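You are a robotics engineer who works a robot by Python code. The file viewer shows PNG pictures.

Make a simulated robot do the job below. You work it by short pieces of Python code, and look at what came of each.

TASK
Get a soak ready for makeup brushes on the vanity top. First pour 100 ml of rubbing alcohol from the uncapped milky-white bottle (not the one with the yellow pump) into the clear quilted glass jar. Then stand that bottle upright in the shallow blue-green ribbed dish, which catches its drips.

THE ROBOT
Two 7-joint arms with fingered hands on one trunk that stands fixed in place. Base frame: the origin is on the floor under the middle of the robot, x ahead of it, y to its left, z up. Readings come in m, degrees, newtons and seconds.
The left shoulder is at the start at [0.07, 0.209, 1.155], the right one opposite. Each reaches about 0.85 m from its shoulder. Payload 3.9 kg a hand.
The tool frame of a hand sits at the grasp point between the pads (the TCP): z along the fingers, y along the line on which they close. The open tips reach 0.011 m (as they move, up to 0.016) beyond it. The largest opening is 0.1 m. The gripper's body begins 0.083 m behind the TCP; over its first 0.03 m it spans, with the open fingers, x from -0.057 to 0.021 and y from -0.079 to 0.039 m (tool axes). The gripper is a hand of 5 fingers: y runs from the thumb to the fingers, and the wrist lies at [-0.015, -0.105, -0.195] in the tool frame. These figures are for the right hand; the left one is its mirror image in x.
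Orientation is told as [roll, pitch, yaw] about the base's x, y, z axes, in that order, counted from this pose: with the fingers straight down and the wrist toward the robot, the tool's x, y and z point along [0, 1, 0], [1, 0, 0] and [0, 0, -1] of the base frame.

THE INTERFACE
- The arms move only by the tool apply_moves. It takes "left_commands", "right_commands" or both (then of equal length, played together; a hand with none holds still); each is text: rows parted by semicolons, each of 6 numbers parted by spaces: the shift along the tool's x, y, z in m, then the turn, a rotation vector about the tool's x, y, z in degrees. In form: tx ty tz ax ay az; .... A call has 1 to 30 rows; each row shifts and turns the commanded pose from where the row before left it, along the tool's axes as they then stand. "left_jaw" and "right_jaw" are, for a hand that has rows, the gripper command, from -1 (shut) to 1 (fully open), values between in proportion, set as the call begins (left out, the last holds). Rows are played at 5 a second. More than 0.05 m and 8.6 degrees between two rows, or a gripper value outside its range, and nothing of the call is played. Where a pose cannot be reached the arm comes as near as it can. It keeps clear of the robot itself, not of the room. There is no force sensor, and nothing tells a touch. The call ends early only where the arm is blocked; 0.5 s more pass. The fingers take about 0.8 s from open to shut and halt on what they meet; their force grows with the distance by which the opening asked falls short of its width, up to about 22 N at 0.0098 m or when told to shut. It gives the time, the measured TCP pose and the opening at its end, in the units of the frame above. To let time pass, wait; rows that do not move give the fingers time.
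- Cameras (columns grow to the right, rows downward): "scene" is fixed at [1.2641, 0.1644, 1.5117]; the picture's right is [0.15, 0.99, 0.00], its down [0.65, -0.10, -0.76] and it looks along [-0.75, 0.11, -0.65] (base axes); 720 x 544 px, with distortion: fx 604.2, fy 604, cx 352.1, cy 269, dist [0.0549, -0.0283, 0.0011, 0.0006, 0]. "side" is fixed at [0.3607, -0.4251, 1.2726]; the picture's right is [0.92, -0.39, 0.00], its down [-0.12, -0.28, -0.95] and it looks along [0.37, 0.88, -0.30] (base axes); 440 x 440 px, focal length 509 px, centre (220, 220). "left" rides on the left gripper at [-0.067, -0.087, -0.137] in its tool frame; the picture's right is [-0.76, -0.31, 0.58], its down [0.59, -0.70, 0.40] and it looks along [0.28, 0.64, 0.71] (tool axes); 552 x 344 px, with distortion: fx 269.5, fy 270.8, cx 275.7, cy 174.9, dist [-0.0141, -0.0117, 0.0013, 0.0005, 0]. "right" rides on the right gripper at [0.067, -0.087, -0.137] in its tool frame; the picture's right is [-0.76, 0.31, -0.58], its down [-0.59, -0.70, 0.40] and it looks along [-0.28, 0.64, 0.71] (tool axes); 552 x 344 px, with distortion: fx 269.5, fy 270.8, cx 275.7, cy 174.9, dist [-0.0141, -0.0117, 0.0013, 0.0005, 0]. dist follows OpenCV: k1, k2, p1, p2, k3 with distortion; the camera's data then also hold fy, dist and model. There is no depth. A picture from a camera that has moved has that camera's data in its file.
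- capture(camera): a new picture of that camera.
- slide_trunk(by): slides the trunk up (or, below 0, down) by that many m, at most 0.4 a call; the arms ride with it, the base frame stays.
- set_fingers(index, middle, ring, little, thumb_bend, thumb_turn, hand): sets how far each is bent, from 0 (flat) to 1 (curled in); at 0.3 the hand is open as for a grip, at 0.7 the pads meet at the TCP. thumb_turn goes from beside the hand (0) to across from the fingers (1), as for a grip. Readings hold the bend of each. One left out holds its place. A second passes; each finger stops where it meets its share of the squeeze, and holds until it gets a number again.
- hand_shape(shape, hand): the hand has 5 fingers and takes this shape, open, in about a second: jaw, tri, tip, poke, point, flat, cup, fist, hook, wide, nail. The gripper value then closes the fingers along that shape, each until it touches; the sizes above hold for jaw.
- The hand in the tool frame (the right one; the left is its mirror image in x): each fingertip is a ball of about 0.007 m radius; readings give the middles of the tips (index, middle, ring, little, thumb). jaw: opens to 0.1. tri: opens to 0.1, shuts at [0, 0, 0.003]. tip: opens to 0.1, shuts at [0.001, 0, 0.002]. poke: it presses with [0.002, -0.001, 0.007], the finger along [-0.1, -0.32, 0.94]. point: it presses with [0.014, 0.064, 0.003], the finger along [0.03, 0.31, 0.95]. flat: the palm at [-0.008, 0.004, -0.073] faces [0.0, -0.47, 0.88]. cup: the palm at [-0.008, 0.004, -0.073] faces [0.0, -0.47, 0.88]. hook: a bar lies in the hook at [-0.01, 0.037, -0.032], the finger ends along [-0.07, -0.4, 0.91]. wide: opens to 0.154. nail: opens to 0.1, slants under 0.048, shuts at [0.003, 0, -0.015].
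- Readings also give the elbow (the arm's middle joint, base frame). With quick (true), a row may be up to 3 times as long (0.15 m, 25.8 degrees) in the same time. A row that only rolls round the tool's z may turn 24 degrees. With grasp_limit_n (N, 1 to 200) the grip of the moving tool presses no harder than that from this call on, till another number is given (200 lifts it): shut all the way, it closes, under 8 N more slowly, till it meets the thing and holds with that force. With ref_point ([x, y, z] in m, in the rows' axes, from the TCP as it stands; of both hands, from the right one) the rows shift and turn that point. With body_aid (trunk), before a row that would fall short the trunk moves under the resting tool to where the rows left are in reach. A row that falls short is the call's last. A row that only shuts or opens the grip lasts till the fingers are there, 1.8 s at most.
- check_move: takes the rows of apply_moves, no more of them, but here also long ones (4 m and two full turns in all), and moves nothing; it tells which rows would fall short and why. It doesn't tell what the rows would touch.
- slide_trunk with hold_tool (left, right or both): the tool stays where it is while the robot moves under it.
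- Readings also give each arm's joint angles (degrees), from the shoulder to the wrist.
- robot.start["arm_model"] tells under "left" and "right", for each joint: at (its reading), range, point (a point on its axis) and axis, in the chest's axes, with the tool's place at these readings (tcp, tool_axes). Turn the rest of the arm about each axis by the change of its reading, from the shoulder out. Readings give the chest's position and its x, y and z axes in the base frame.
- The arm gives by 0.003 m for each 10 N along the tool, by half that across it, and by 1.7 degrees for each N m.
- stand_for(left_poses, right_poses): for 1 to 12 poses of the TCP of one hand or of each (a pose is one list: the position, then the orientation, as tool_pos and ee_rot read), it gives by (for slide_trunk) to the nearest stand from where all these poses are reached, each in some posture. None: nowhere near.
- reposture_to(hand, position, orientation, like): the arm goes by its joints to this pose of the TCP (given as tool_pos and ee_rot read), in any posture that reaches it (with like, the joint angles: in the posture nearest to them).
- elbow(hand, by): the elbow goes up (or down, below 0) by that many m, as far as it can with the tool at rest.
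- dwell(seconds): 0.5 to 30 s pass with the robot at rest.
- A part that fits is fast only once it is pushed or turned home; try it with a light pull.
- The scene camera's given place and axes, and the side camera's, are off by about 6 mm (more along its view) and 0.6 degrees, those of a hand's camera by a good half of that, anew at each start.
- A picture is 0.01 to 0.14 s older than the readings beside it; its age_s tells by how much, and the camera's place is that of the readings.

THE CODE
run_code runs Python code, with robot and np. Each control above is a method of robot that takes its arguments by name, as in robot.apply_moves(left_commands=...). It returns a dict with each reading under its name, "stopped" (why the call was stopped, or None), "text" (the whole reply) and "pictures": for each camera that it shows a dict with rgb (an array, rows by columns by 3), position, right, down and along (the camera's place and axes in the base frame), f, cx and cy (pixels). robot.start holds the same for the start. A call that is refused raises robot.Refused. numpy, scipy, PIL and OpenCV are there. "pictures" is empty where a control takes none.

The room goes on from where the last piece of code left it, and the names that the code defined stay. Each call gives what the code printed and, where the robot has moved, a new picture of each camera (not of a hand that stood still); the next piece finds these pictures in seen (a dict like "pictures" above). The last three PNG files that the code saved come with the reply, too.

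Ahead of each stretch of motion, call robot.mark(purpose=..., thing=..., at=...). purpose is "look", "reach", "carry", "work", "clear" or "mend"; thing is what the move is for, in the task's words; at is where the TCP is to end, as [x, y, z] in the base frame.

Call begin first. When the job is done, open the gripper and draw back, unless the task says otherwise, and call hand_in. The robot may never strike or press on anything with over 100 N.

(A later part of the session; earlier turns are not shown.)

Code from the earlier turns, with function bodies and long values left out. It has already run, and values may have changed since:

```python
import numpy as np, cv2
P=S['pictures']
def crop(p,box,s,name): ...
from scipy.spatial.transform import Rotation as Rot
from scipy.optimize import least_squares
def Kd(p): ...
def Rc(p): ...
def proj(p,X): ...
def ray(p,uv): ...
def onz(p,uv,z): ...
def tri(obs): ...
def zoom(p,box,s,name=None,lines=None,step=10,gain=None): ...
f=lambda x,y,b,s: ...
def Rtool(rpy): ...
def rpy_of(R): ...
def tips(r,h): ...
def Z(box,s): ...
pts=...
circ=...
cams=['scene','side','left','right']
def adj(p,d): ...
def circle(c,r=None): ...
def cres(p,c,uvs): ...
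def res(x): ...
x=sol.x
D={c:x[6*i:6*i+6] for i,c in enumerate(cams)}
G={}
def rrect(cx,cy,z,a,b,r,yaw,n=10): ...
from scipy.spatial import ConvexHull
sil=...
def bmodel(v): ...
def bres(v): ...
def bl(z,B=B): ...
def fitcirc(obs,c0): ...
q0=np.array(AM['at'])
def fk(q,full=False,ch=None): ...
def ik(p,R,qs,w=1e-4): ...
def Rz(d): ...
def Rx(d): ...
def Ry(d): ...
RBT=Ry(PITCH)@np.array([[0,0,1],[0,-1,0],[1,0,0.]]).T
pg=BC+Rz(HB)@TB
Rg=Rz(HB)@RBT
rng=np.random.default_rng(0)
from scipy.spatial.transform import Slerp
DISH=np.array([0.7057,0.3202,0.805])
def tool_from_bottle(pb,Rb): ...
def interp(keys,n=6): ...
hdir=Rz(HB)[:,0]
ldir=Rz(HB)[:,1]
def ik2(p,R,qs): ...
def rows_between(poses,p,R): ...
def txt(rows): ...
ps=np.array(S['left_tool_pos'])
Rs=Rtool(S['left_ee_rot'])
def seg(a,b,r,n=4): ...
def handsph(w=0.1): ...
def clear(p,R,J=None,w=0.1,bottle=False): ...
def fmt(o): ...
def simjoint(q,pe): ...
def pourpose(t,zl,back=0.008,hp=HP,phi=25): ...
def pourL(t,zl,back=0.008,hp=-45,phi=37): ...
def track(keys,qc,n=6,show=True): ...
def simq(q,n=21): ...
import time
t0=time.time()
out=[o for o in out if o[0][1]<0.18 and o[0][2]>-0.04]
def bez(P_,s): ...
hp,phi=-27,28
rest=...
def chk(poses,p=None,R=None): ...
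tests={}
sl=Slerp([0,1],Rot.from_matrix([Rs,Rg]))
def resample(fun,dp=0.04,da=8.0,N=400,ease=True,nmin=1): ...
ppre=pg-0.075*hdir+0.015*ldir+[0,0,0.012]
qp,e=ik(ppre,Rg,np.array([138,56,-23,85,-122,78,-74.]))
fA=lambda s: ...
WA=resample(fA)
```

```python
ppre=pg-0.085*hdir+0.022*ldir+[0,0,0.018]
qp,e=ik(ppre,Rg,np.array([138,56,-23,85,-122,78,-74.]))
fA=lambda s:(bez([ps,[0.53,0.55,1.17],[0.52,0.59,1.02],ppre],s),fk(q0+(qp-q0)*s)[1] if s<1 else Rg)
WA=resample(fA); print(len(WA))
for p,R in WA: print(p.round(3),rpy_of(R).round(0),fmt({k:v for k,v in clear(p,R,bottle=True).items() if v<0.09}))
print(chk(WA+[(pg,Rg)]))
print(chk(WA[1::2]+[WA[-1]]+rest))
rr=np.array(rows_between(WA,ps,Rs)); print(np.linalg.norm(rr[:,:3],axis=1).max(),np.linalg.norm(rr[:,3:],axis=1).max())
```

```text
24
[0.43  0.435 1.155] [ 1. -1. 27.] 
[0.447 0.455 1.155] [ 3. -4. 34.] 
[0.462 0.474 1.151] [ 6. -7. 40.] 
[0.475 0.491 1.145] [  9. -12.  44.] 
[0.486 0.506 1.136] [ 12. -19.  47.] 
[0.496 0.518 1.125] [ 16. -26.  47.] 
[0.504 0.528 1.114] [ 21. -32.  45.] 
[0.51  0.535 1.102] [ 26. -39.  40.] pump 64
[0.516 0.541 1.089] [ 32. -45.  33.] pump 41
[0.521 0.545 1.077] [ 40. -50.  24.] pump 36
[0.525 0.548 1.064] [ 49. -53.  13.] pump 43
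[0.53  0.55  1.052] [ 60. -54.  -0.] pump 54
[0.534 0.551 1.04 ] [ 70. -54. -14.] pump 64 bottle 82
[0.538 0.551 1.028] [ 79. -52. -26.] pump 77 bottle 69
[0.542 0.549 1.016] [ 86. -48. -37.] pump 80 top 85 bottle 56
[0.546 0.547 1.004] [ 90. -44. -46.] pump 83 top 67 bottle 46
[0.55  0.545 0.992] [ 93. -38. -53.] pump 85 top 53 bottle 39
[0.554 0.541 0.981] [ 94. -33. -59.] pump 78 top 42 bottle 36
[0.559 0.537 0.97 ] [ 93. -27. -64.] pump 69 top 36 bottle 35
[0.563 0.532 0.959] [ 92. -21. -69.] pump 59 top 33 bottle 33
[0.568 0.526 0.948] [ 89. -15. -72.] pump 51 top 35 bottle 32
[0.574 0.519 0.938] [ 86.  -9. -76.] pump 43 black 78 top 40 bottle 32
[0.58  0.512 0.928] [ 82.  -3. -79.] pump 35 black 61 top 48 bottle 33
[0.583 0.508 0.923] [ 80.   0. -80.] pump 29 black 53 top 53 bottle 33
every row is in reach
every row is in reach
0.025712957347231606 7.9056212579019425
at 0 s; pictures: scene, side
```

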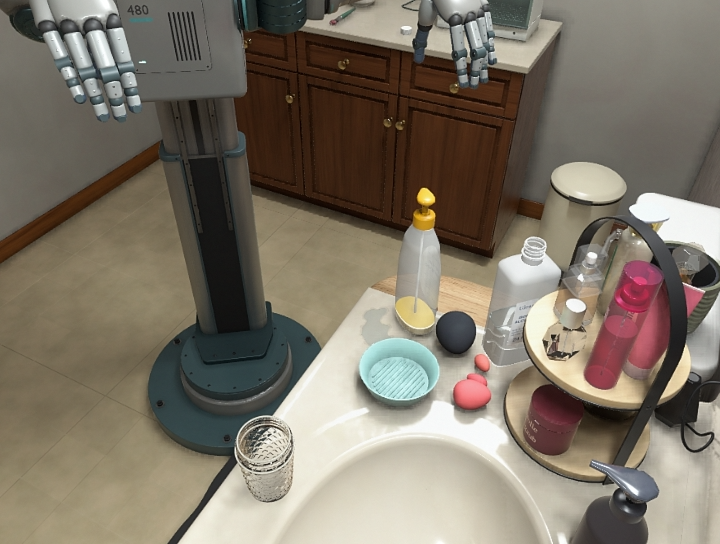

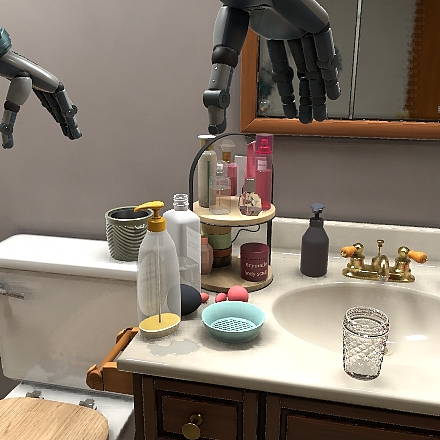

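```python
def cap(c,n=1):
    ims=[robot.capture(camera=c)['pictures'][c] for _ in range(n)]
    p=dict(ims[-1]); p['f32']=np.mean([i['rgb'].astype(np.float32) for i in ims],axis=0); p['rgb']=np.clip(p['f32']+0.5,0,255).astype(np.uint8)
    return fix(p,c)
def fix(p,c):
    if c in('scene','side','right'): return adj(p,D[c])
    M=Rc(p).T@Rc(P[c]); d=np.r_[M@D[c][:3],M@D[c][3:]]
    return adj(p,d)
REF={c:cap(c,4) for c in('scene','side','right')}
cmd=[ps.copy(),Rs.copy()]
def go(poses,jaw=None,**kw):
    rows=rows_between(poses,*cmd)
    if jaw is not None: kw['left_jaw']=jaw
    r=robot.apply_moves(left_commands=txt(rows),**kw)
    cmd[0],cmd[1]=poses[-1][0].copy(),poses[-1][1].copy()
    global last; last=r
    pm=np.array(r['left_tool_pos']); Rm=Rtool(r['left_ee_rot'])
    print('t',r['time'],'stopped',r['stopped'],'pos',pm,'err mm',((pm-cmd[0])*1000).round(1),'deg',np.degrees(Rot.from_matrix(Rm@cmd[1].T).as_rotvec()).round(2),'w',r['left_grip_width'],'q',r['left_joint angles'],'chest',r['chest position'])
    return r
robot.mark(purpose='reach',thing='uncapped milky-white bottle',at=[float(v) for v in pg.round(3)])
r=go(WA,jaw=1.0)
print(r['text'])
```

```text
t 5.3 stopped None pos [0.5831 0.5086 0.9214] err mm [ 0.5  0.8 -1.6] deg [-0.13  0.18  0.1 ] w 0.0997 q [42.5, 89.7, 107.1, 80.5, -164.2, 49.0, -43.2] chest [-0.0005, -0.0007, 1.1526]
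time: 5.3
left_tool_pos: [0.5831, 0.5086, 0.9214]
left_ee_rot: [79.8, -0.1, -80.4]
left_grip_width: 0.0997
left_shape: jaw
left_bend: [0.3, 0.3, 0.3, 0.3, 0.3, 0.98]
left_fingertips: [[-0.0058, 0.0548, -0.0003], [0.011, 0.0568, 0.0034], [0.0273, 0.0579, 0.0002], [0.0437, 0.0538, -0.0219], [-0.0003, -0.0573, 0.0029]]
left_joint angles: [42.5, 89.7, 107.1, 80.5, -164.2, 49.0, -43.2]
left_elbow: [0.0958, 0.4974, 1.1342]
right_tool_pos: [0.5854, 0.0004, 1.2193]
right_ee_rot: [0.1, 0.1, 22.9]
right_grip_width: 0.0999
right_shape: jaw
right_bend: [0.3, 0.3, 0.3, 0.3, 0.3, 0.98]
right_fingertips: [[0.007, 0.0549, 0.001], [-0.0113, 0.0566, 0.0047], [-0.0279, 0.0568, 0.0002], [-0.0427, 0.0523, -0.0208], [0.0002, -0.0578, 0.0026]]
right_joint angles: [149.6, 15.5, 48.8, 78.6, -27.7, -65.0, 39.9]
right_elbow: [0.233, -0.2644, 1.3895]
left joints allow a turn about the tool's z of: [0.0, -330.0]
trunk travel left (down, up): [-0.797, 0.043]
chest position: [-0.0005, -0.0007, 1.1526]
chest axes: [[1.0, 0.0, 0.0], [0.0, 1.0, 0.0], [0.0, 0.0, 1.0]]
at 5 s; pictures: scene, left, side
```

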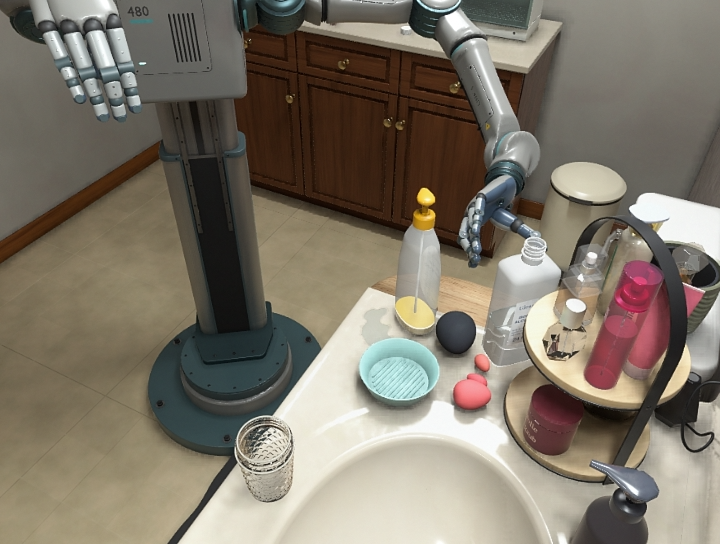

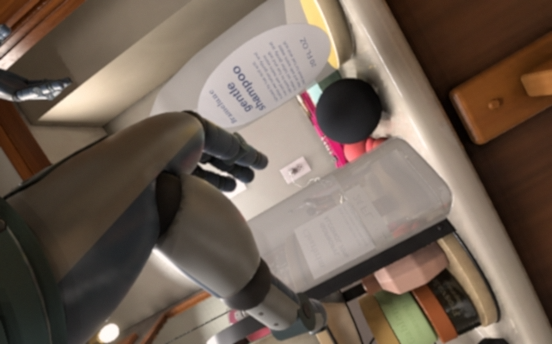

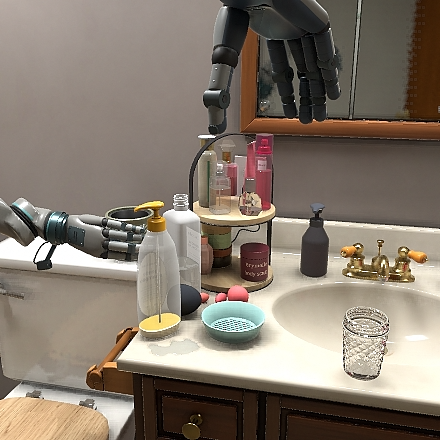

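```python
H1=cap('left',4); print(H1['position'])
B=np.array([0.6721,0.5007,0.0365,0.0259,0.009,99.5,0.974])
def bl(z,B=B): return rrect(B[0],B[1],z,B[2],B[3],B[4],B[5])
L=[(bl(0.80),(255,0,0)),(bl(B[6]),(255,0,0)),(bl(0.872),(0,160,255)),(circle([*G['mouth'],0.0125]),(0,255,0))]
zoom(H1,(230,120,470,320),6,'a.png',L)
zoom(H1,(230,120,470,320),6,'b.png',gain=(70,190))
zoom(fix(seen['side'],'side'),(0,170,200,300),6,'c.png')
print(chk(rest,*cmd))
```

```text
[0.42520606 0.57287885 0.87941746]
every row is in reach
at 5 s; pictures: scene, side, a.png, b.png, c.png
```

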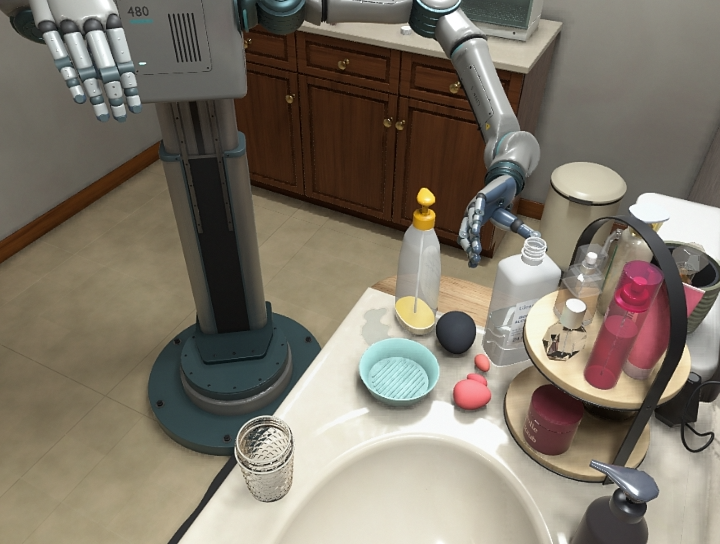

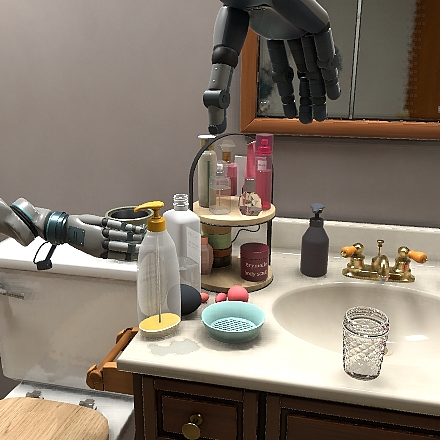

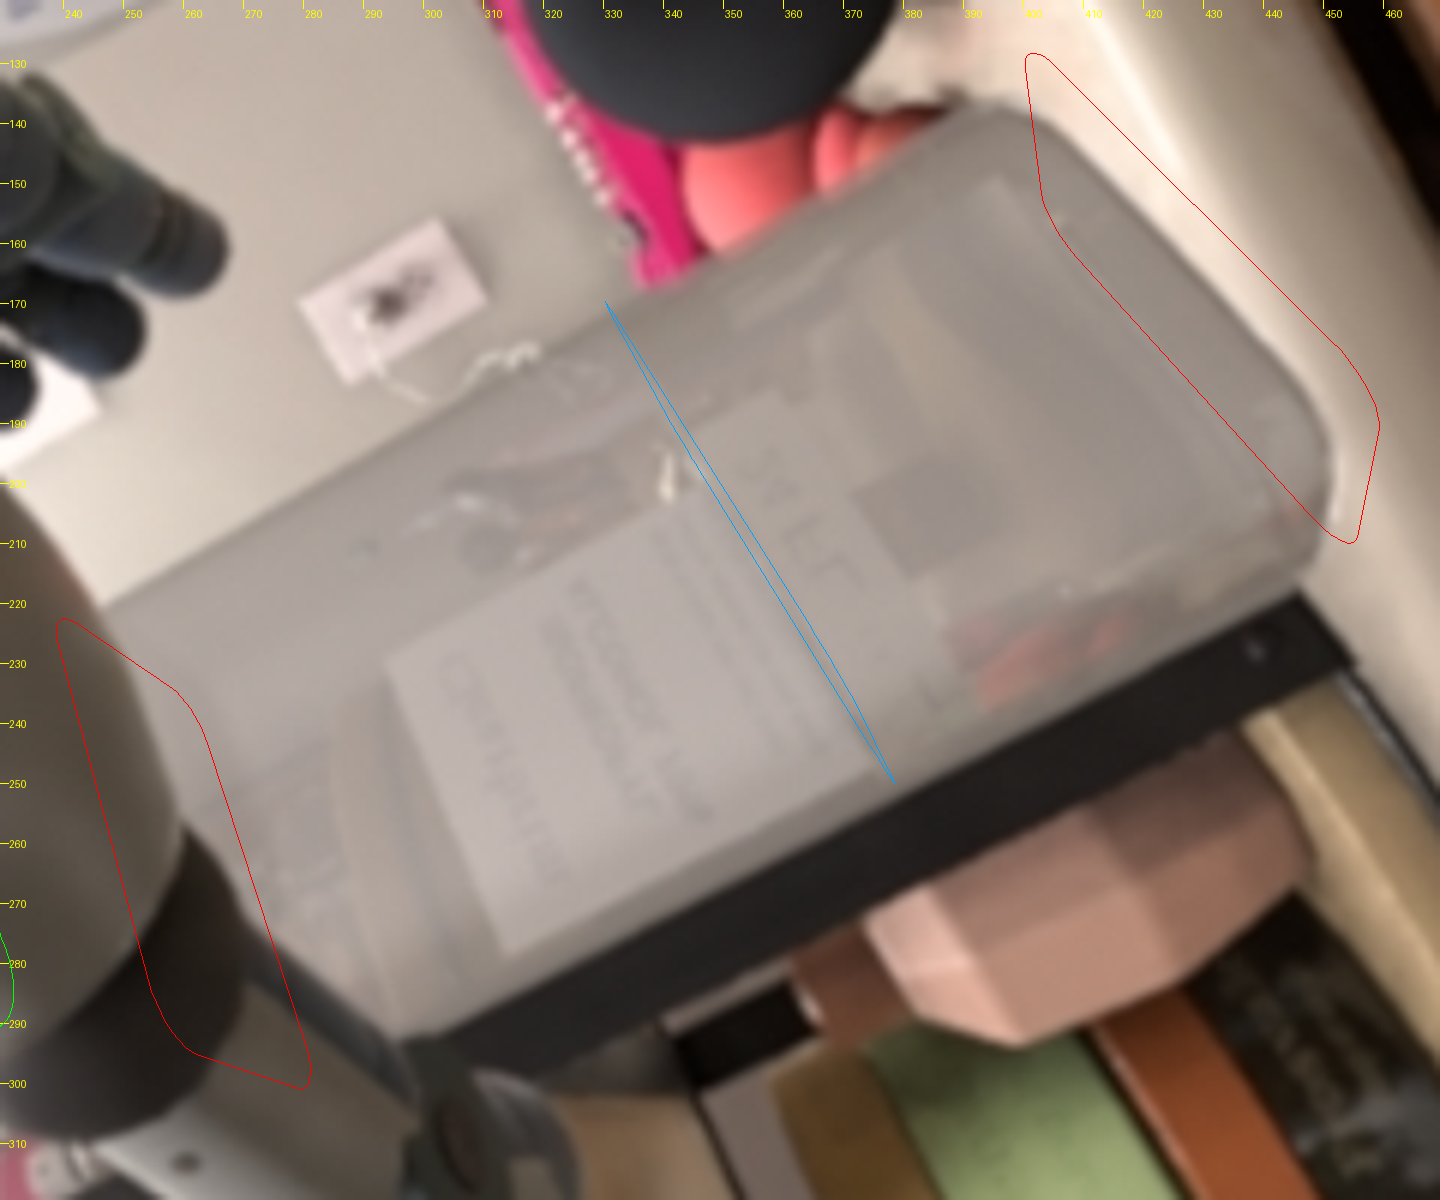

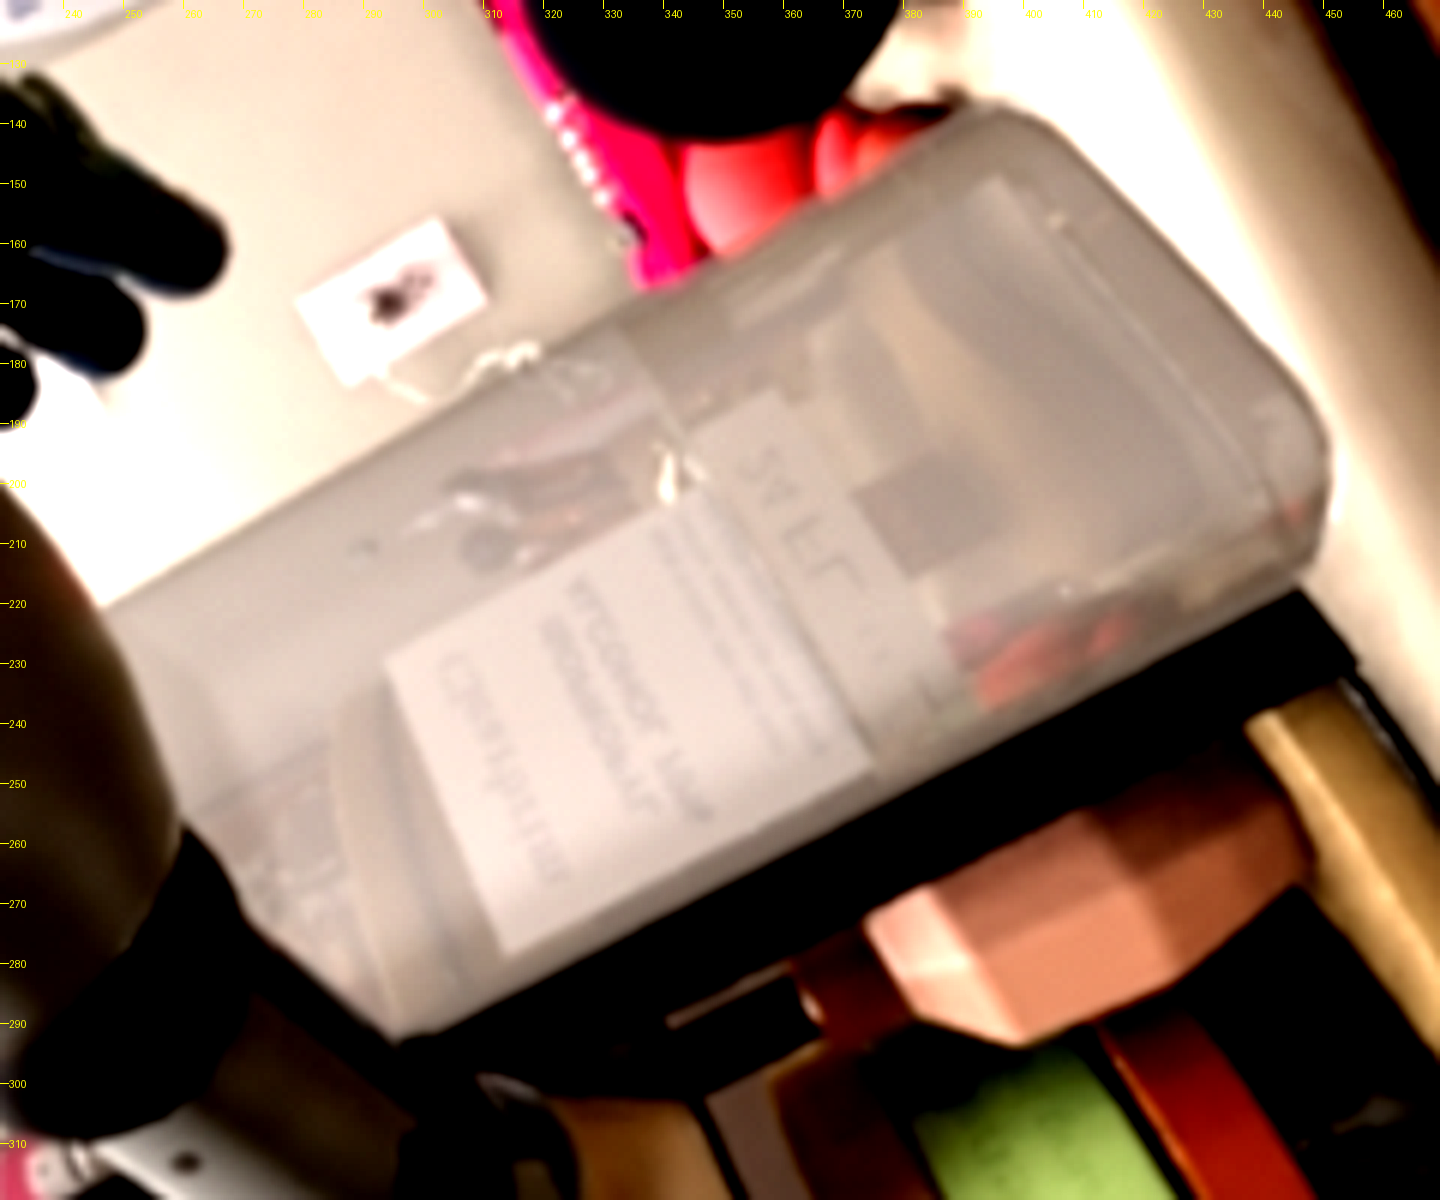

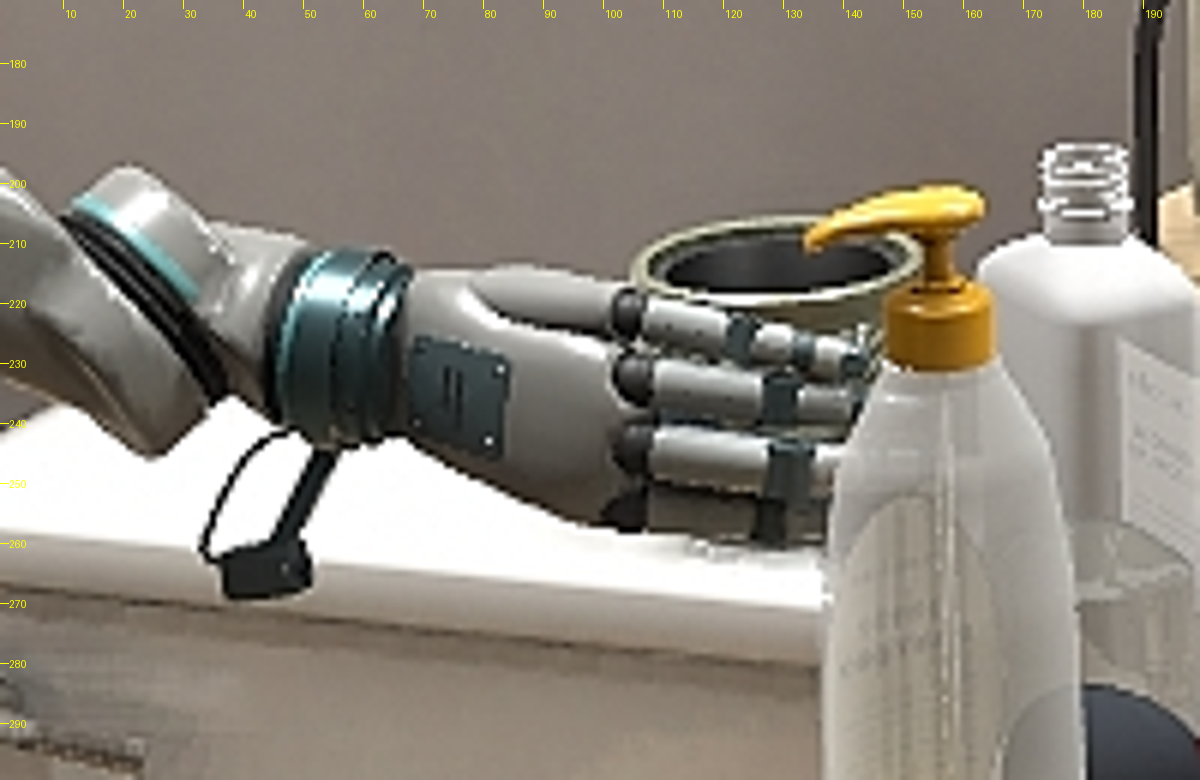

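```python
H1raw=robot.capture(camera='left')['pictures']['left']
h1=Z((230,120),6)
def fixd(p,c,d):
    if c!='left': return adj(p,d)
    M=Rc(p).T@Rc(P[c]); return adj(p,np.r_[M@d[:3],M@d[3:]])
sil2=dict(sil); sil2['h1']=h1((120,600),(300,495),(450,405),(640,297),(800,203),(950,118),(1000,103),(1060,135),(1150,228),(1250,332),(1322,425),(1333,480),(1315,555),(1200,632),(1000,735),(800,835),(600,945),(460,1020))
def bmodel2(v):
    cx,cy,a,b,r,yaw,zs,z0,fl=v
    o=[rrect(cx,cy,zs,a,b,r,yaw),circle([cx,cy,0.992,0.014])[::20]]
    for t in np.radians([0,30,60,90]):
        k=fl*(1-np.sin(t)); o.append(rrect(cx,cy,z0+fl*(1-np.cos(t)),a-k,b-k,max(r-k,0.001),yaw))
    return np.concatenate(o)
nx=len(x)
def res2(y):
    r=list(res(y[:nx])); v=y[nx:nx+9]; e=y[nx+9:nx+15]
    Qq={c:adj(P[c],y[6*i:6*i+6]) for i,c in enumerate(cams)}; Qq['h1']=adj(fixd(H1raw,'left',y[12:18]),e)
    r+=list(e[:3]/0.0007)+list(e[3:]/np.radians(0.15))
    M=bmodel2(v)
    for c,uv in sil2.items():
        h=ConvexHull(proj(Qq[c],M)).equations
        r+=[np.max(h[:,:2]@u+h[:,2])/0.6 for u in uv]
    jm=24+3*list(pts).index('mouth')
    r+=[(v[0]-y[jm])/0.0005,(v[1]-y[jm+1])/0.0005,(v[8]-0.006)/0.003,(v[7]-0.80)/0.003,(v[4]-0.01)/0.003]
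    return np.array(r)
y0=np.r_[x,B,0.80,0.006,np.zeros(6)]
xs=np.full(len(y0),0.001); xs[nx+5]=1
s2=least_squares(res2,y0,loss='soft_l1',x_scale=xs,max_nfev=25)
y=s2.x; print(np.sqrt(np.mean(s2.fun**2))); print(y[nx:nx+9].round(4),y[nx+9:].round(4))
for i,c in enumerate(cams): print(c,(y[6*i:6*i+3]*1000).round(1),np.degrees(y[6*i+3:6*i+6]).round(2))
j=24
for k in pts: j+=3
for k in circ: print(k,y[j:j+4].round(4)); j+=4
print('mouth',y[24+30:24+33].round(4))
```

```text
0.7460564160218471
[ 0.6735  0.4998  0.0367  0.0267  0.0107 98.4099  0.9736  0.803   0.0051] [-0.0003 -0.0002 -0.0001  0.0003  0.0005 -0.001 ]
scene [-2.1  1.1 -2.8] [0.3  0.27 0.27]
side [ 0.9 -1.3 -4. ] [ 0.29 -0.13 -0.08]
left [-0.4 -2.4  0.8] [-0.38  0.23  0.01]
right [ 0.6 -0.9  7.3] [-0.12 -0.16 -0.18]
dish [0.7067 0.3192 0.8334 0.0573]
dfloor [0.7067 0.3192 0.806  0.0443]
jar [0.8409 0.1263 0.8979 0.0306]
mouth [0.6734 0.4993 1.0158]
at 5 s; pictures: none, as the robot has not moved
```

```python
D={c:y[6*i:6*i+6].copy() for i,c in enumerate(cams)}
def fix(p,c): return fixd(p,c,D[c])
Q={c:adj(P[c],D[c]) for c in cams}
for c in REF:
    raw=dict(P[c]); raw['rgb']=REF[c]['rgb']; raw['f32']=REF[c]['f32']; REF[c]=adj(raw,D[c])
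BC=np.array([0.6732,0.5002,0.802]); HB=8.7; HM=1.0158-0.802
JAR=np.array([0.8409,0.1263,0.898]); DISH=np.array([0.7067,0.3192,0.806])
TB=np.array([-0.002,0,0.103]); pg=BC+Rz(HB)@TB; Rg=Rz(HB)@RBT; hdir=Rz(HB)[:,0]; ldir=Rz(HB)[:,1]
p0_,R0_=cmd[0].copy(),cmd[1].copy(); sl=Slerp([0,1],Rot.from_matrix([R0_,Rg]))
fB=lambda s:(bez([p0_,pg-0.07*hdir+[0,0,0.004],pg-0.05*hdir,pg],s),sl(min(max(s,0),1)).as_matrix())
WB=resample(fB,dp=0.016)
for p,R in WB: print(((p-pg)@Rz(HB)*1000).round(0),fmt({k:v for k,v in clear(p,R).items() if v<0.05}))
print(chk(WB,*cmd))
robot.mark(purpose='reach',thing='uncapped milky-white bottle',at=[float(v) for v in pg.round(3)])
r=go(WB)
H2=cap('left',4)
B=np.array([0.6735,0.4998,0.0367,0.0267,0.0107,98.4,0.9736])
def bl(z,B=B): return rrect(B[0],B[1],z,B[2],B[3],B[4],B[5])
L=[(bl(0.806),(255,0,0)),(bl(B[6]),(255,0,0)),(bl(0.872),(0,160,255))]
zoom(H2,(180,20,552,344),4,'a.png',L,step=20)
zoom(fix(seen['scene'],'scene') if False else cap('scene'),(440,200,600,380),6,'b.png')
```

```text
[-82.  16.  14.] pump 24 black 46 top 49
[-70.   7.   8.] pump 19 black 35 top 43
[-55.   3.   4.] pump 21 black 30 top 38
[-40.   1.   1.] pump 27 black 28 top 36
[-24.   0.   0.] pump 34 black 27 top 35
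[-8.  0.  0.] pump 38 caddy 41 black 26 top 35
[0. 0. 0.] pump 39 caddy 33 black 26 top 35
every row is in reach
t 7.2 stopped None pos [0.6698 0.4991 0.9054] err mm [-1.4 -0.8  0.4] deg [-0.23  0.17  0.2 ] w 0.0997 q [71.0, 70.5, 78.6, 58.1, -165.0, 52.7, -39.9] chest [-0.0005, -0.0006, 1.1526]
at 7 s; pictures: scene, left, side, a.png, b.png
```

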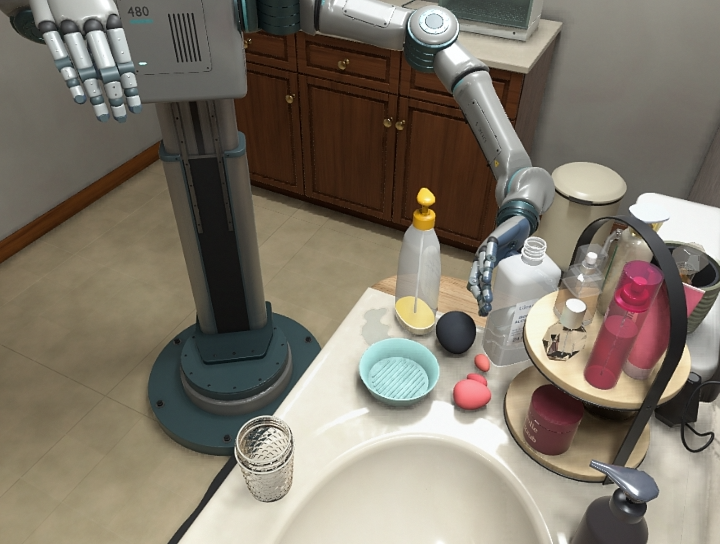

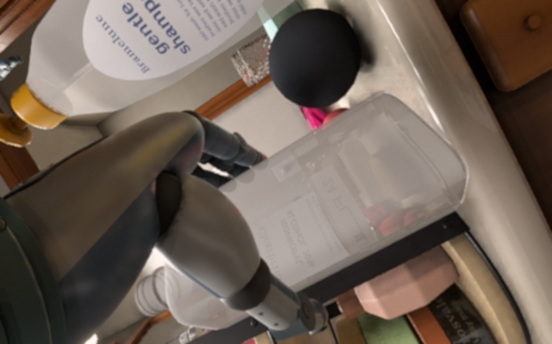

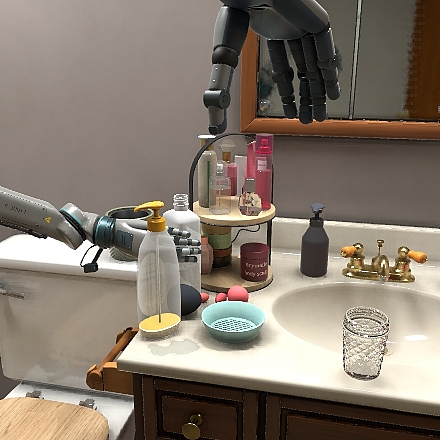

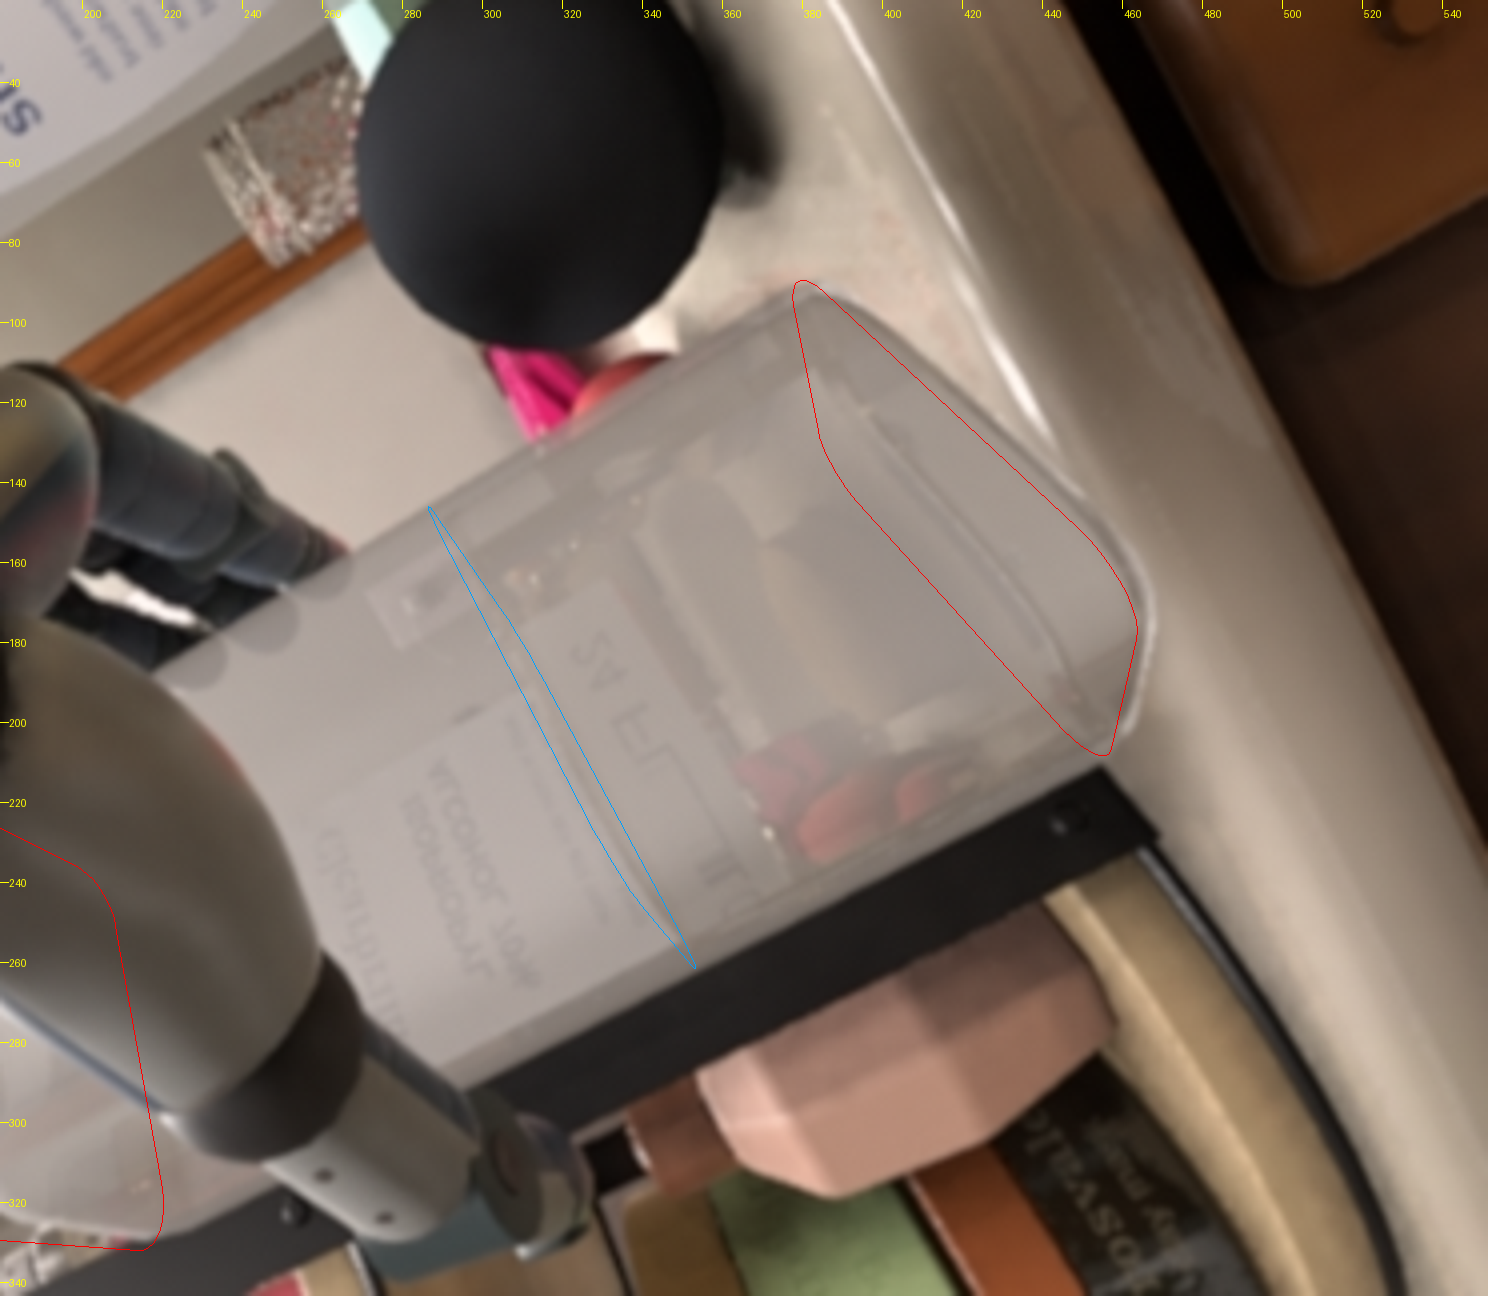

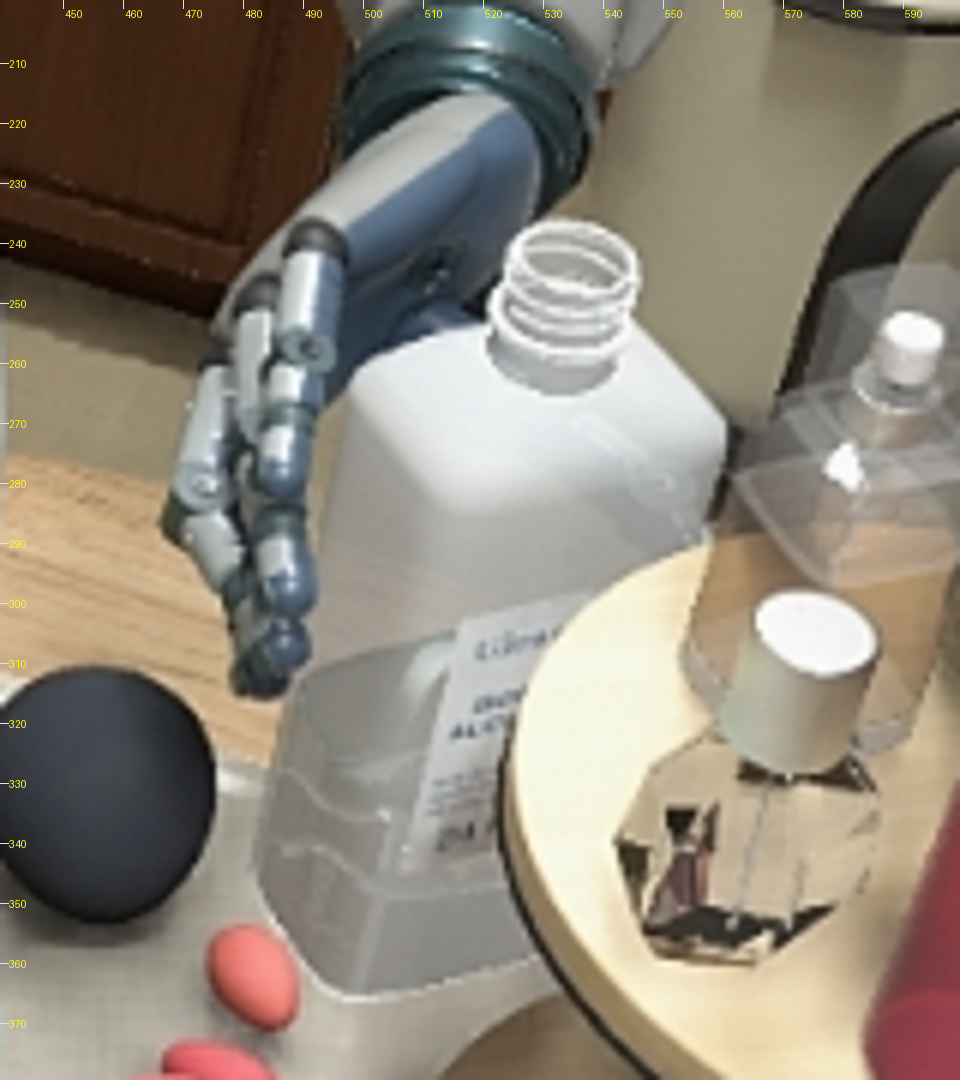

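```python
robot.mark(purpose='reach',thing='uncapped milky-white bottle',at=[float(v) for v in pg.round(3)])
r=go([(pg,Rg)],jaw=-1.0)
print(r['left_fingertips'],r['left_bend'])
H3=cap('left',4)
zoom(H3,(100,20,552,344),3.4,'a.png',L+[(circle([0.6734,0.4993,1.0158,0.0125]),(0,255,0))],step=20)
zoom(cap('scene'),(440,200,600,380),6,'b.png',[(circle([0.6734,0.4993,1.0158,0.0125]),(0,255,0)),(bl(0.804),(255,0,0))])
```

```text
t 8.7 stopped None pos [0.6706 0.4977 0.9049] err mm [-0.6 -2.2 -0.1] deg [-0.23  0.17  0.3 ] w 0.074 q [70.9, 70.6, 78.7, 58.3, -165.0, 52.6, -39.9] chest [-0.0005, -0.001, 1.1526]
[[-0.0062, 0.0409, 0.0044], [0.0107, 0.0385, 0.0034], [0.028, 0.0387, 0.0011], [0.0426, 0.0389, -0.0135], [-0.0001, -0.0501, 0.0028]] [0.43, 0.45, 0.45, 0.47, 0.37, 0.98]
at 9 s; pictures: scene, left, side, a.png, b.png
```

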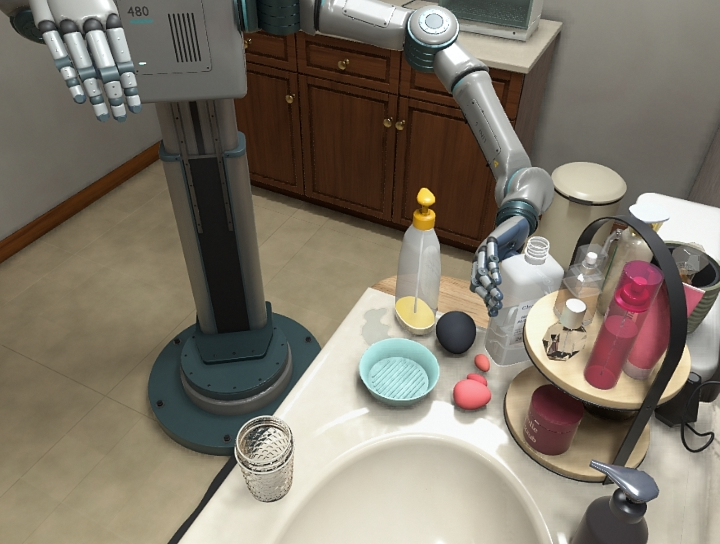

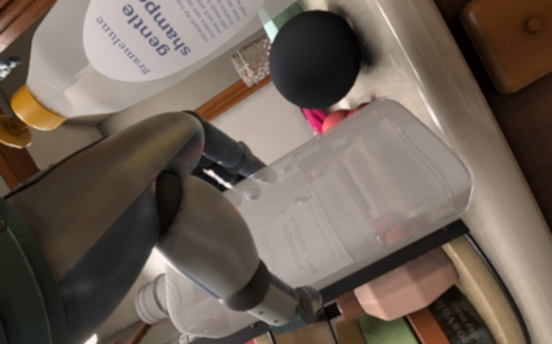

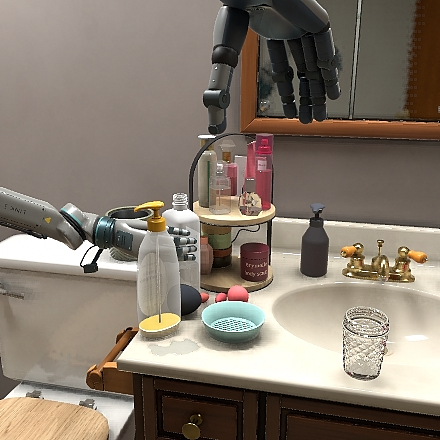

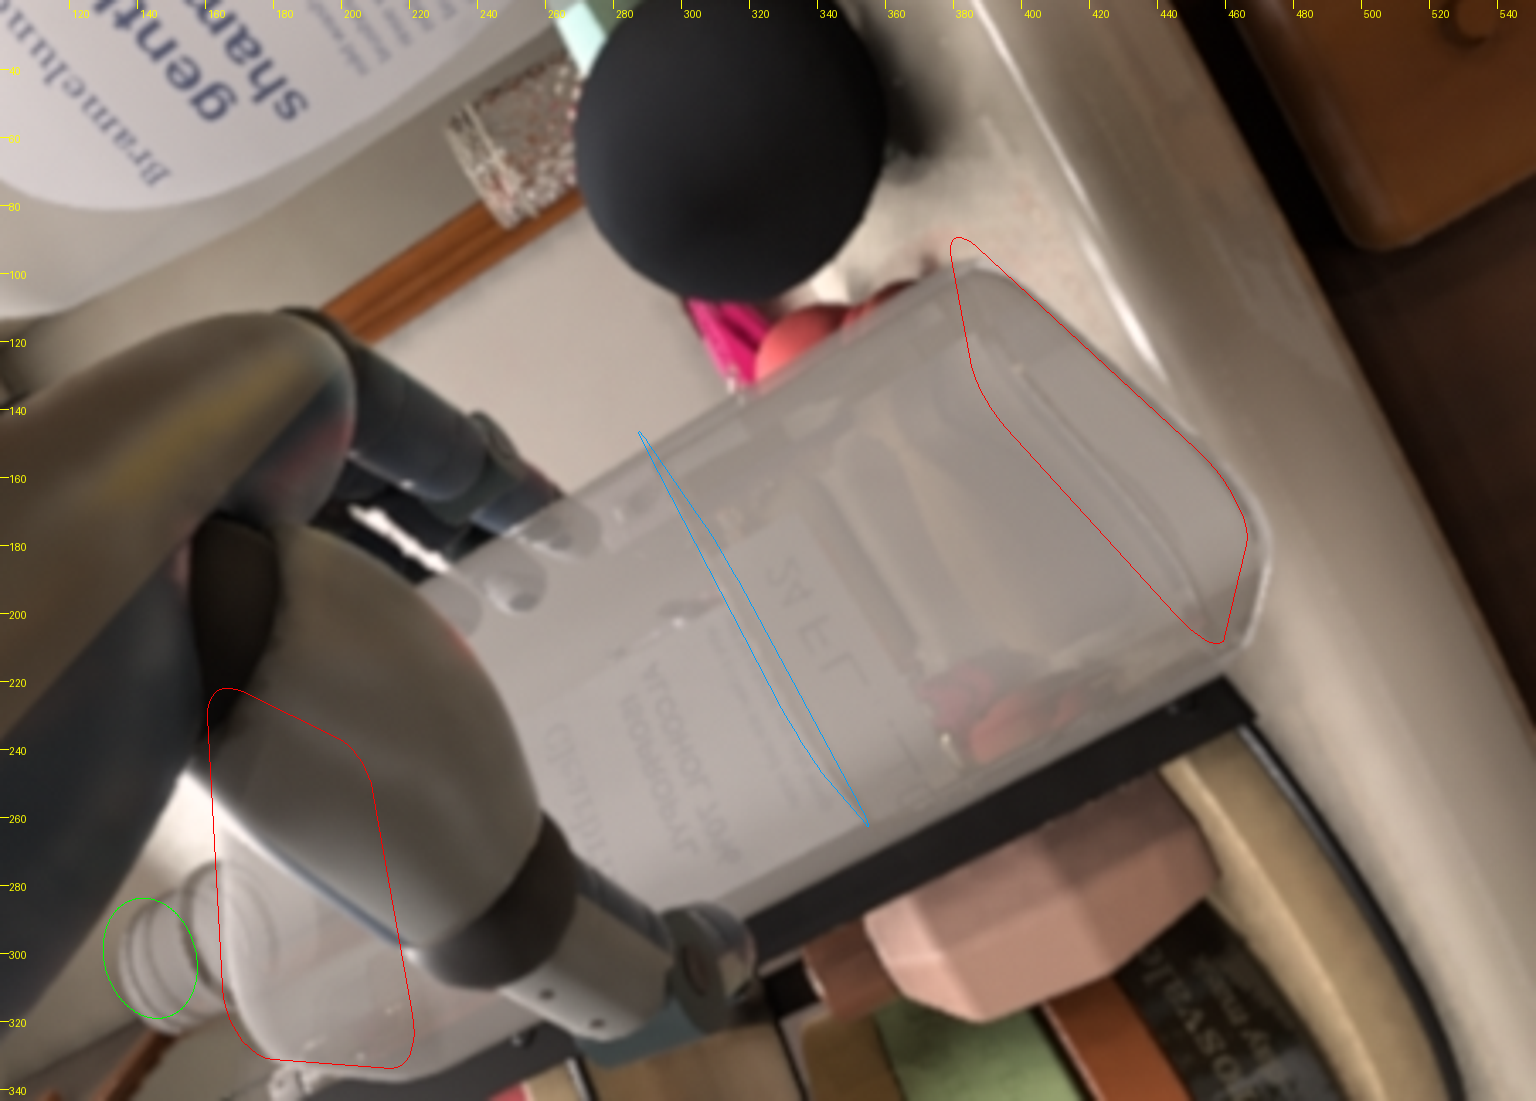

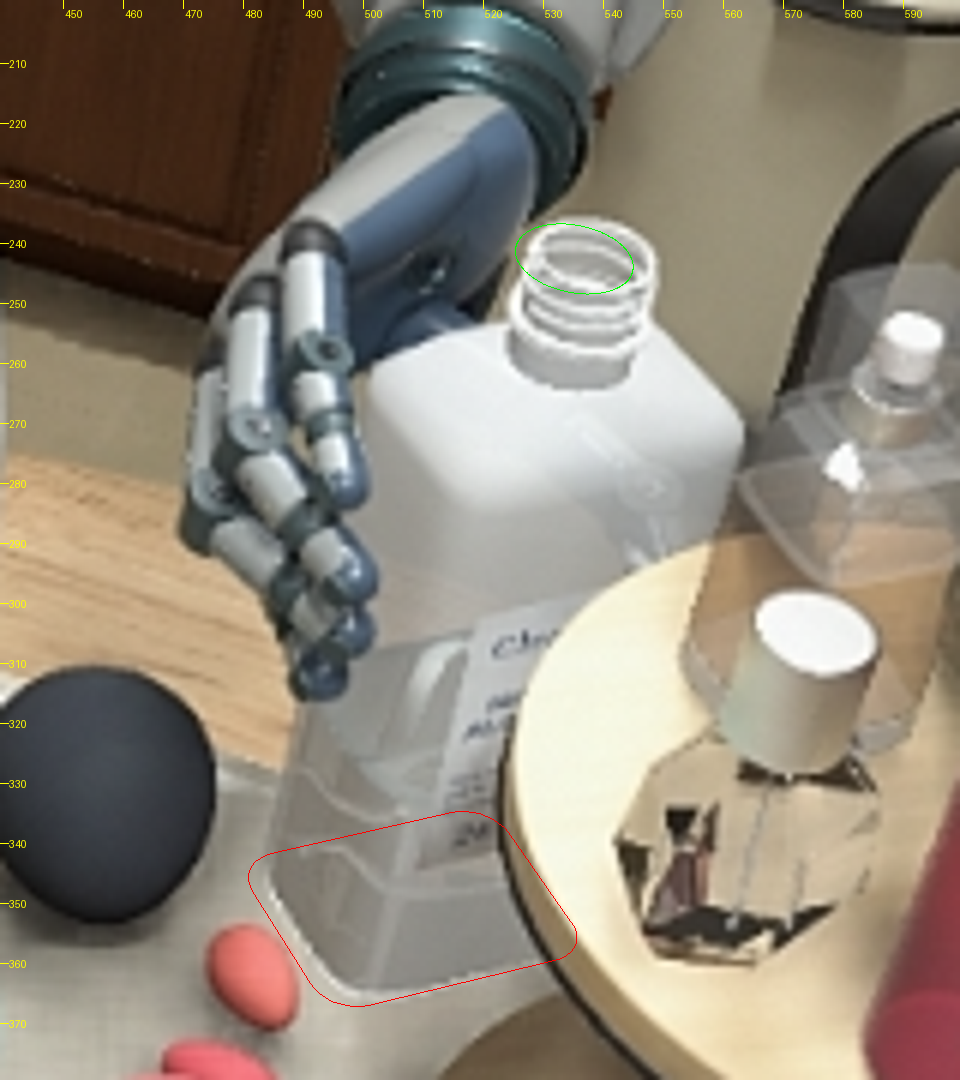

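```python
TB=np.array([-0.0025,-0.0052,0.103])
def cavity(a=0.0363,b=0.0257,r=0.010,z0=0.0015,zs=0.168,zn=0.190,rn=0.0115,hm=None,d=0.001):
    hm=hm or HM
    gx=np.arange(-0.03,0.03,d)+d/2; gy=np.arange(-0.04,0.04,d)+d/2; gz=np.arange(z0,hm,d)+d/2
    X,Y,Zz=np.meshgrid(gx,gy,gz,indexing='ij')
    s=np.clip((Zz-zs)/(zn-zs),0,1)**1.4
    aa=a+(rn-a)*s; bb=b+(rn-b)*s; rr=r+(rn-r)*s
    sd=np.hypot(np.maximum(np.abs(X)-(bb-rr),0),np.maximum(np.abs(Y)-(aa-rr),0))-rr
    w=np.clip(0.5-sd/d,0,1); m=w>0
    return np.c_[X[m],Y[m],Zz[m]],w[m]*d**3*1e6
CV,CW=cavity()
def vol_below(up,h): return float(np.sum(CW*np.clip(0.5+(h-CV@up)/0.001,0,1)))
def kept(Rb,rn=0.0115):
    up=Rb[2]; return vol_below(up,up[2]*HM-rn*np.hypot(up[0],up[1]))
print('cap',CW.sum(),'now',vol_below(np.array([0,0,1.]),0.070))
HP2,PHI=-20,33
for t in range(78,99,1): print(t,round(kept(Rx(-t)@Rz(PHI))),end=' | ')
print()
def PL(t,zl,back=0.009): return pourL(t,zl,back,hp=HP2,phi=PHI)
def bottle_of(p,R): Rb=R@RBT.T; return p-Rb@TB,Rb
BS=np.concatenate([rrect(0,0,z,0.0375,0.0267,0.0107,90,4) for z in np.linspace(0,0.172,12)]+[circle([0,0,z,0.015])[::30] for z in(0.19,0.2,HM)])
def bclear(p,R):
    pb,Rb=bottle_of(p,R); X=pb+BS@Rb.T
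    def cyl(c,rad,z0,z1):
        dr=np.hypot(X[:,0]-c[0],X[:,1]-c[1])-rad; dz=np.maximum(X[:,2]-z1,z0-X[:,2])
        return np.min(np.where((dr>0)&(dz>0),np.hypot(dr,dz),np.maximum(dr,dz)))
    return dict(Bpump=cyl((0.584,0.372),0.038,0.8,1.048),Bcaddy=cyl((0.807,0.544),0.096,0.8,1.135),Bjar=cyl(JAR,0.034,0.8,0.898),Bdish=cyl(DISH,0.058,0.8,0.834),Btop=X[:,2].min()-0.802)
from scipy.interpolate import CubicSpline,PchipInterpolator
def spline(keys,ts=None):
    ps_=np.array([k[0] for k in keys]); R0_=keys[0][1]
    rv=np.array([Rot.from_matrix(k[1]@R0_.T).as_rotvec() for k in keys])
    if ts is None:
        ts=np.r_[0,np.cumsum(np.hypot(np.linalg.norm(np.diff(ps_,axis=0),axis=1),0.2*np.linalg.norm(np.diff(rv,axis=0),axis=1)))]
    ts=np.array(ts)/ts[-1]; a=PchipInterpolator(ts,ps_); b=PchipInterpolator(ts,rv)
    return lambda s:(a(s),Rot.from_rotvec(b(s)).as_matrix()@R0_)
def RL(t,yaw=None): return Rz(HP2)@Rx(-t)@Rz(PHI)@RBT
kC=[(pg,Rg),(pg+[-0.008,0,0.05],Rg),(pg+[-0.014,-0.004,0.15],Rg),(np.array([0.672,0.455,1.135]),Rz(10)@RBT),(np.array([0.725,0.33,1.15]),RL(4)),(np.array([0.775,0.19,1.10]),RL(24)),PL(52,1.065),PL(70,0.975),PL(79,0.935)]
WC=resample(spline(kC),dp=0.036,da=6.5); print(len(WC))
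for p,R in WC:
    Rb=bottle_of(p,R)[1]; print(p.round(3),round(np.degrees(np.arccos(min(1,Rb[2,2])))),fmt({k:v for k,v in {**clear(p,R,w=0.08),**bclear(p,R)}.items() if v<0.07}))
print(chk(WC[:30],*cmd))
rest2=[PL(97,0.914),PL(60,1.03),tool_from_bottle(DISH+[0.02,-0.03,0.12],Rz(45)),tool_from_bottle(DISH,Rz(55)),tool_from_bottle(DISH+[-0.07,-0.10,0.05],Rz(55))]
print(chk(WC[1::2]+[WC[-1]]+rest2,*cmd))
```

```text
cap 663.1174251928169 now 249.7646647809654
78 475 | 79 455 | 80 434 | 81 411 | 82 388 | 83 364 | 84 340 | 85 316 | 86 292 | 87 269 | 88 245 | 89 221 | 90 198 | 91 175 | 92 153 | 93 131 | 94 112 | 95 94 | 96 78 | 97 64 | 98 52 | 
26
[0.668 0.5   0.923] 0 pump 39 caddy 34 black 44 top 52 Bcaddy 19 Btop 18
[0.663 0.5   0.958] 0 pump 39 caddy 39 Bcaddy 24 Btop 53
[0.66  0.499 0.993] 0 pump 48 caddy 42 Bcaddy 27
[0.658 0.498 1.029] 0 pump 47 caddy 44 Bcaddy 30
[0.657 0.495 1.065] 0 pump 50 caddy 45 Bpump 69 Bcaddy 30
[0.661 0.484 1.098] 0 pump 61 caddy 42 Bpump 63 Bcaddy 28
[0.668 0.465 1.128] 0 caddy 38 Bpump 53 Bcaddy 27
[0.68  0.435 1.14 ] 0 caddy 38 Bpump 47 Bcaddy 30
[0.694 0.402 1.145] 1 pump 59 caddy 44 Bpump 52 Bcaddy 40
[0.709 0.37  1.149] 2 pump 37 caddy 58 Bpump 57 Bcaddy 58
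[0.722 0.337 1.15 ] 4 pump 32 Bpump 68
[0.735 0.304 1.147] 6 pump 30
[0.748 0.272 1.138] 10 pump 30
[0.759 0.241 1.124] 15 pump 47
[0.77  0.21  1.109] 21 
[0.778 0.178 1.095] 26 
[0.785 0.146 1.083] 30 
[0.791 0.113 1.07 ] 34 Bjar 67
[0.797 0.081 1.056] 38 
[0.802 0.05  1.038] 44 
[0.805 0.028 1.018] 50 
[0.804 0.021 0.997] 56 
[0.802 0.017 0.976] 63 jar 66 Bjar 59
[0.801 0.014 0.956] 69 jar 64 Bjar 37
[0.8   0.013 0.939] 76 jar 67 Bjar 15 Btop 66
[0.8   0.012 0.932] 79 Bjar 10 Btop 63
every row is in reach
every row is in reach
at 9 s; pictures: scene, side
```

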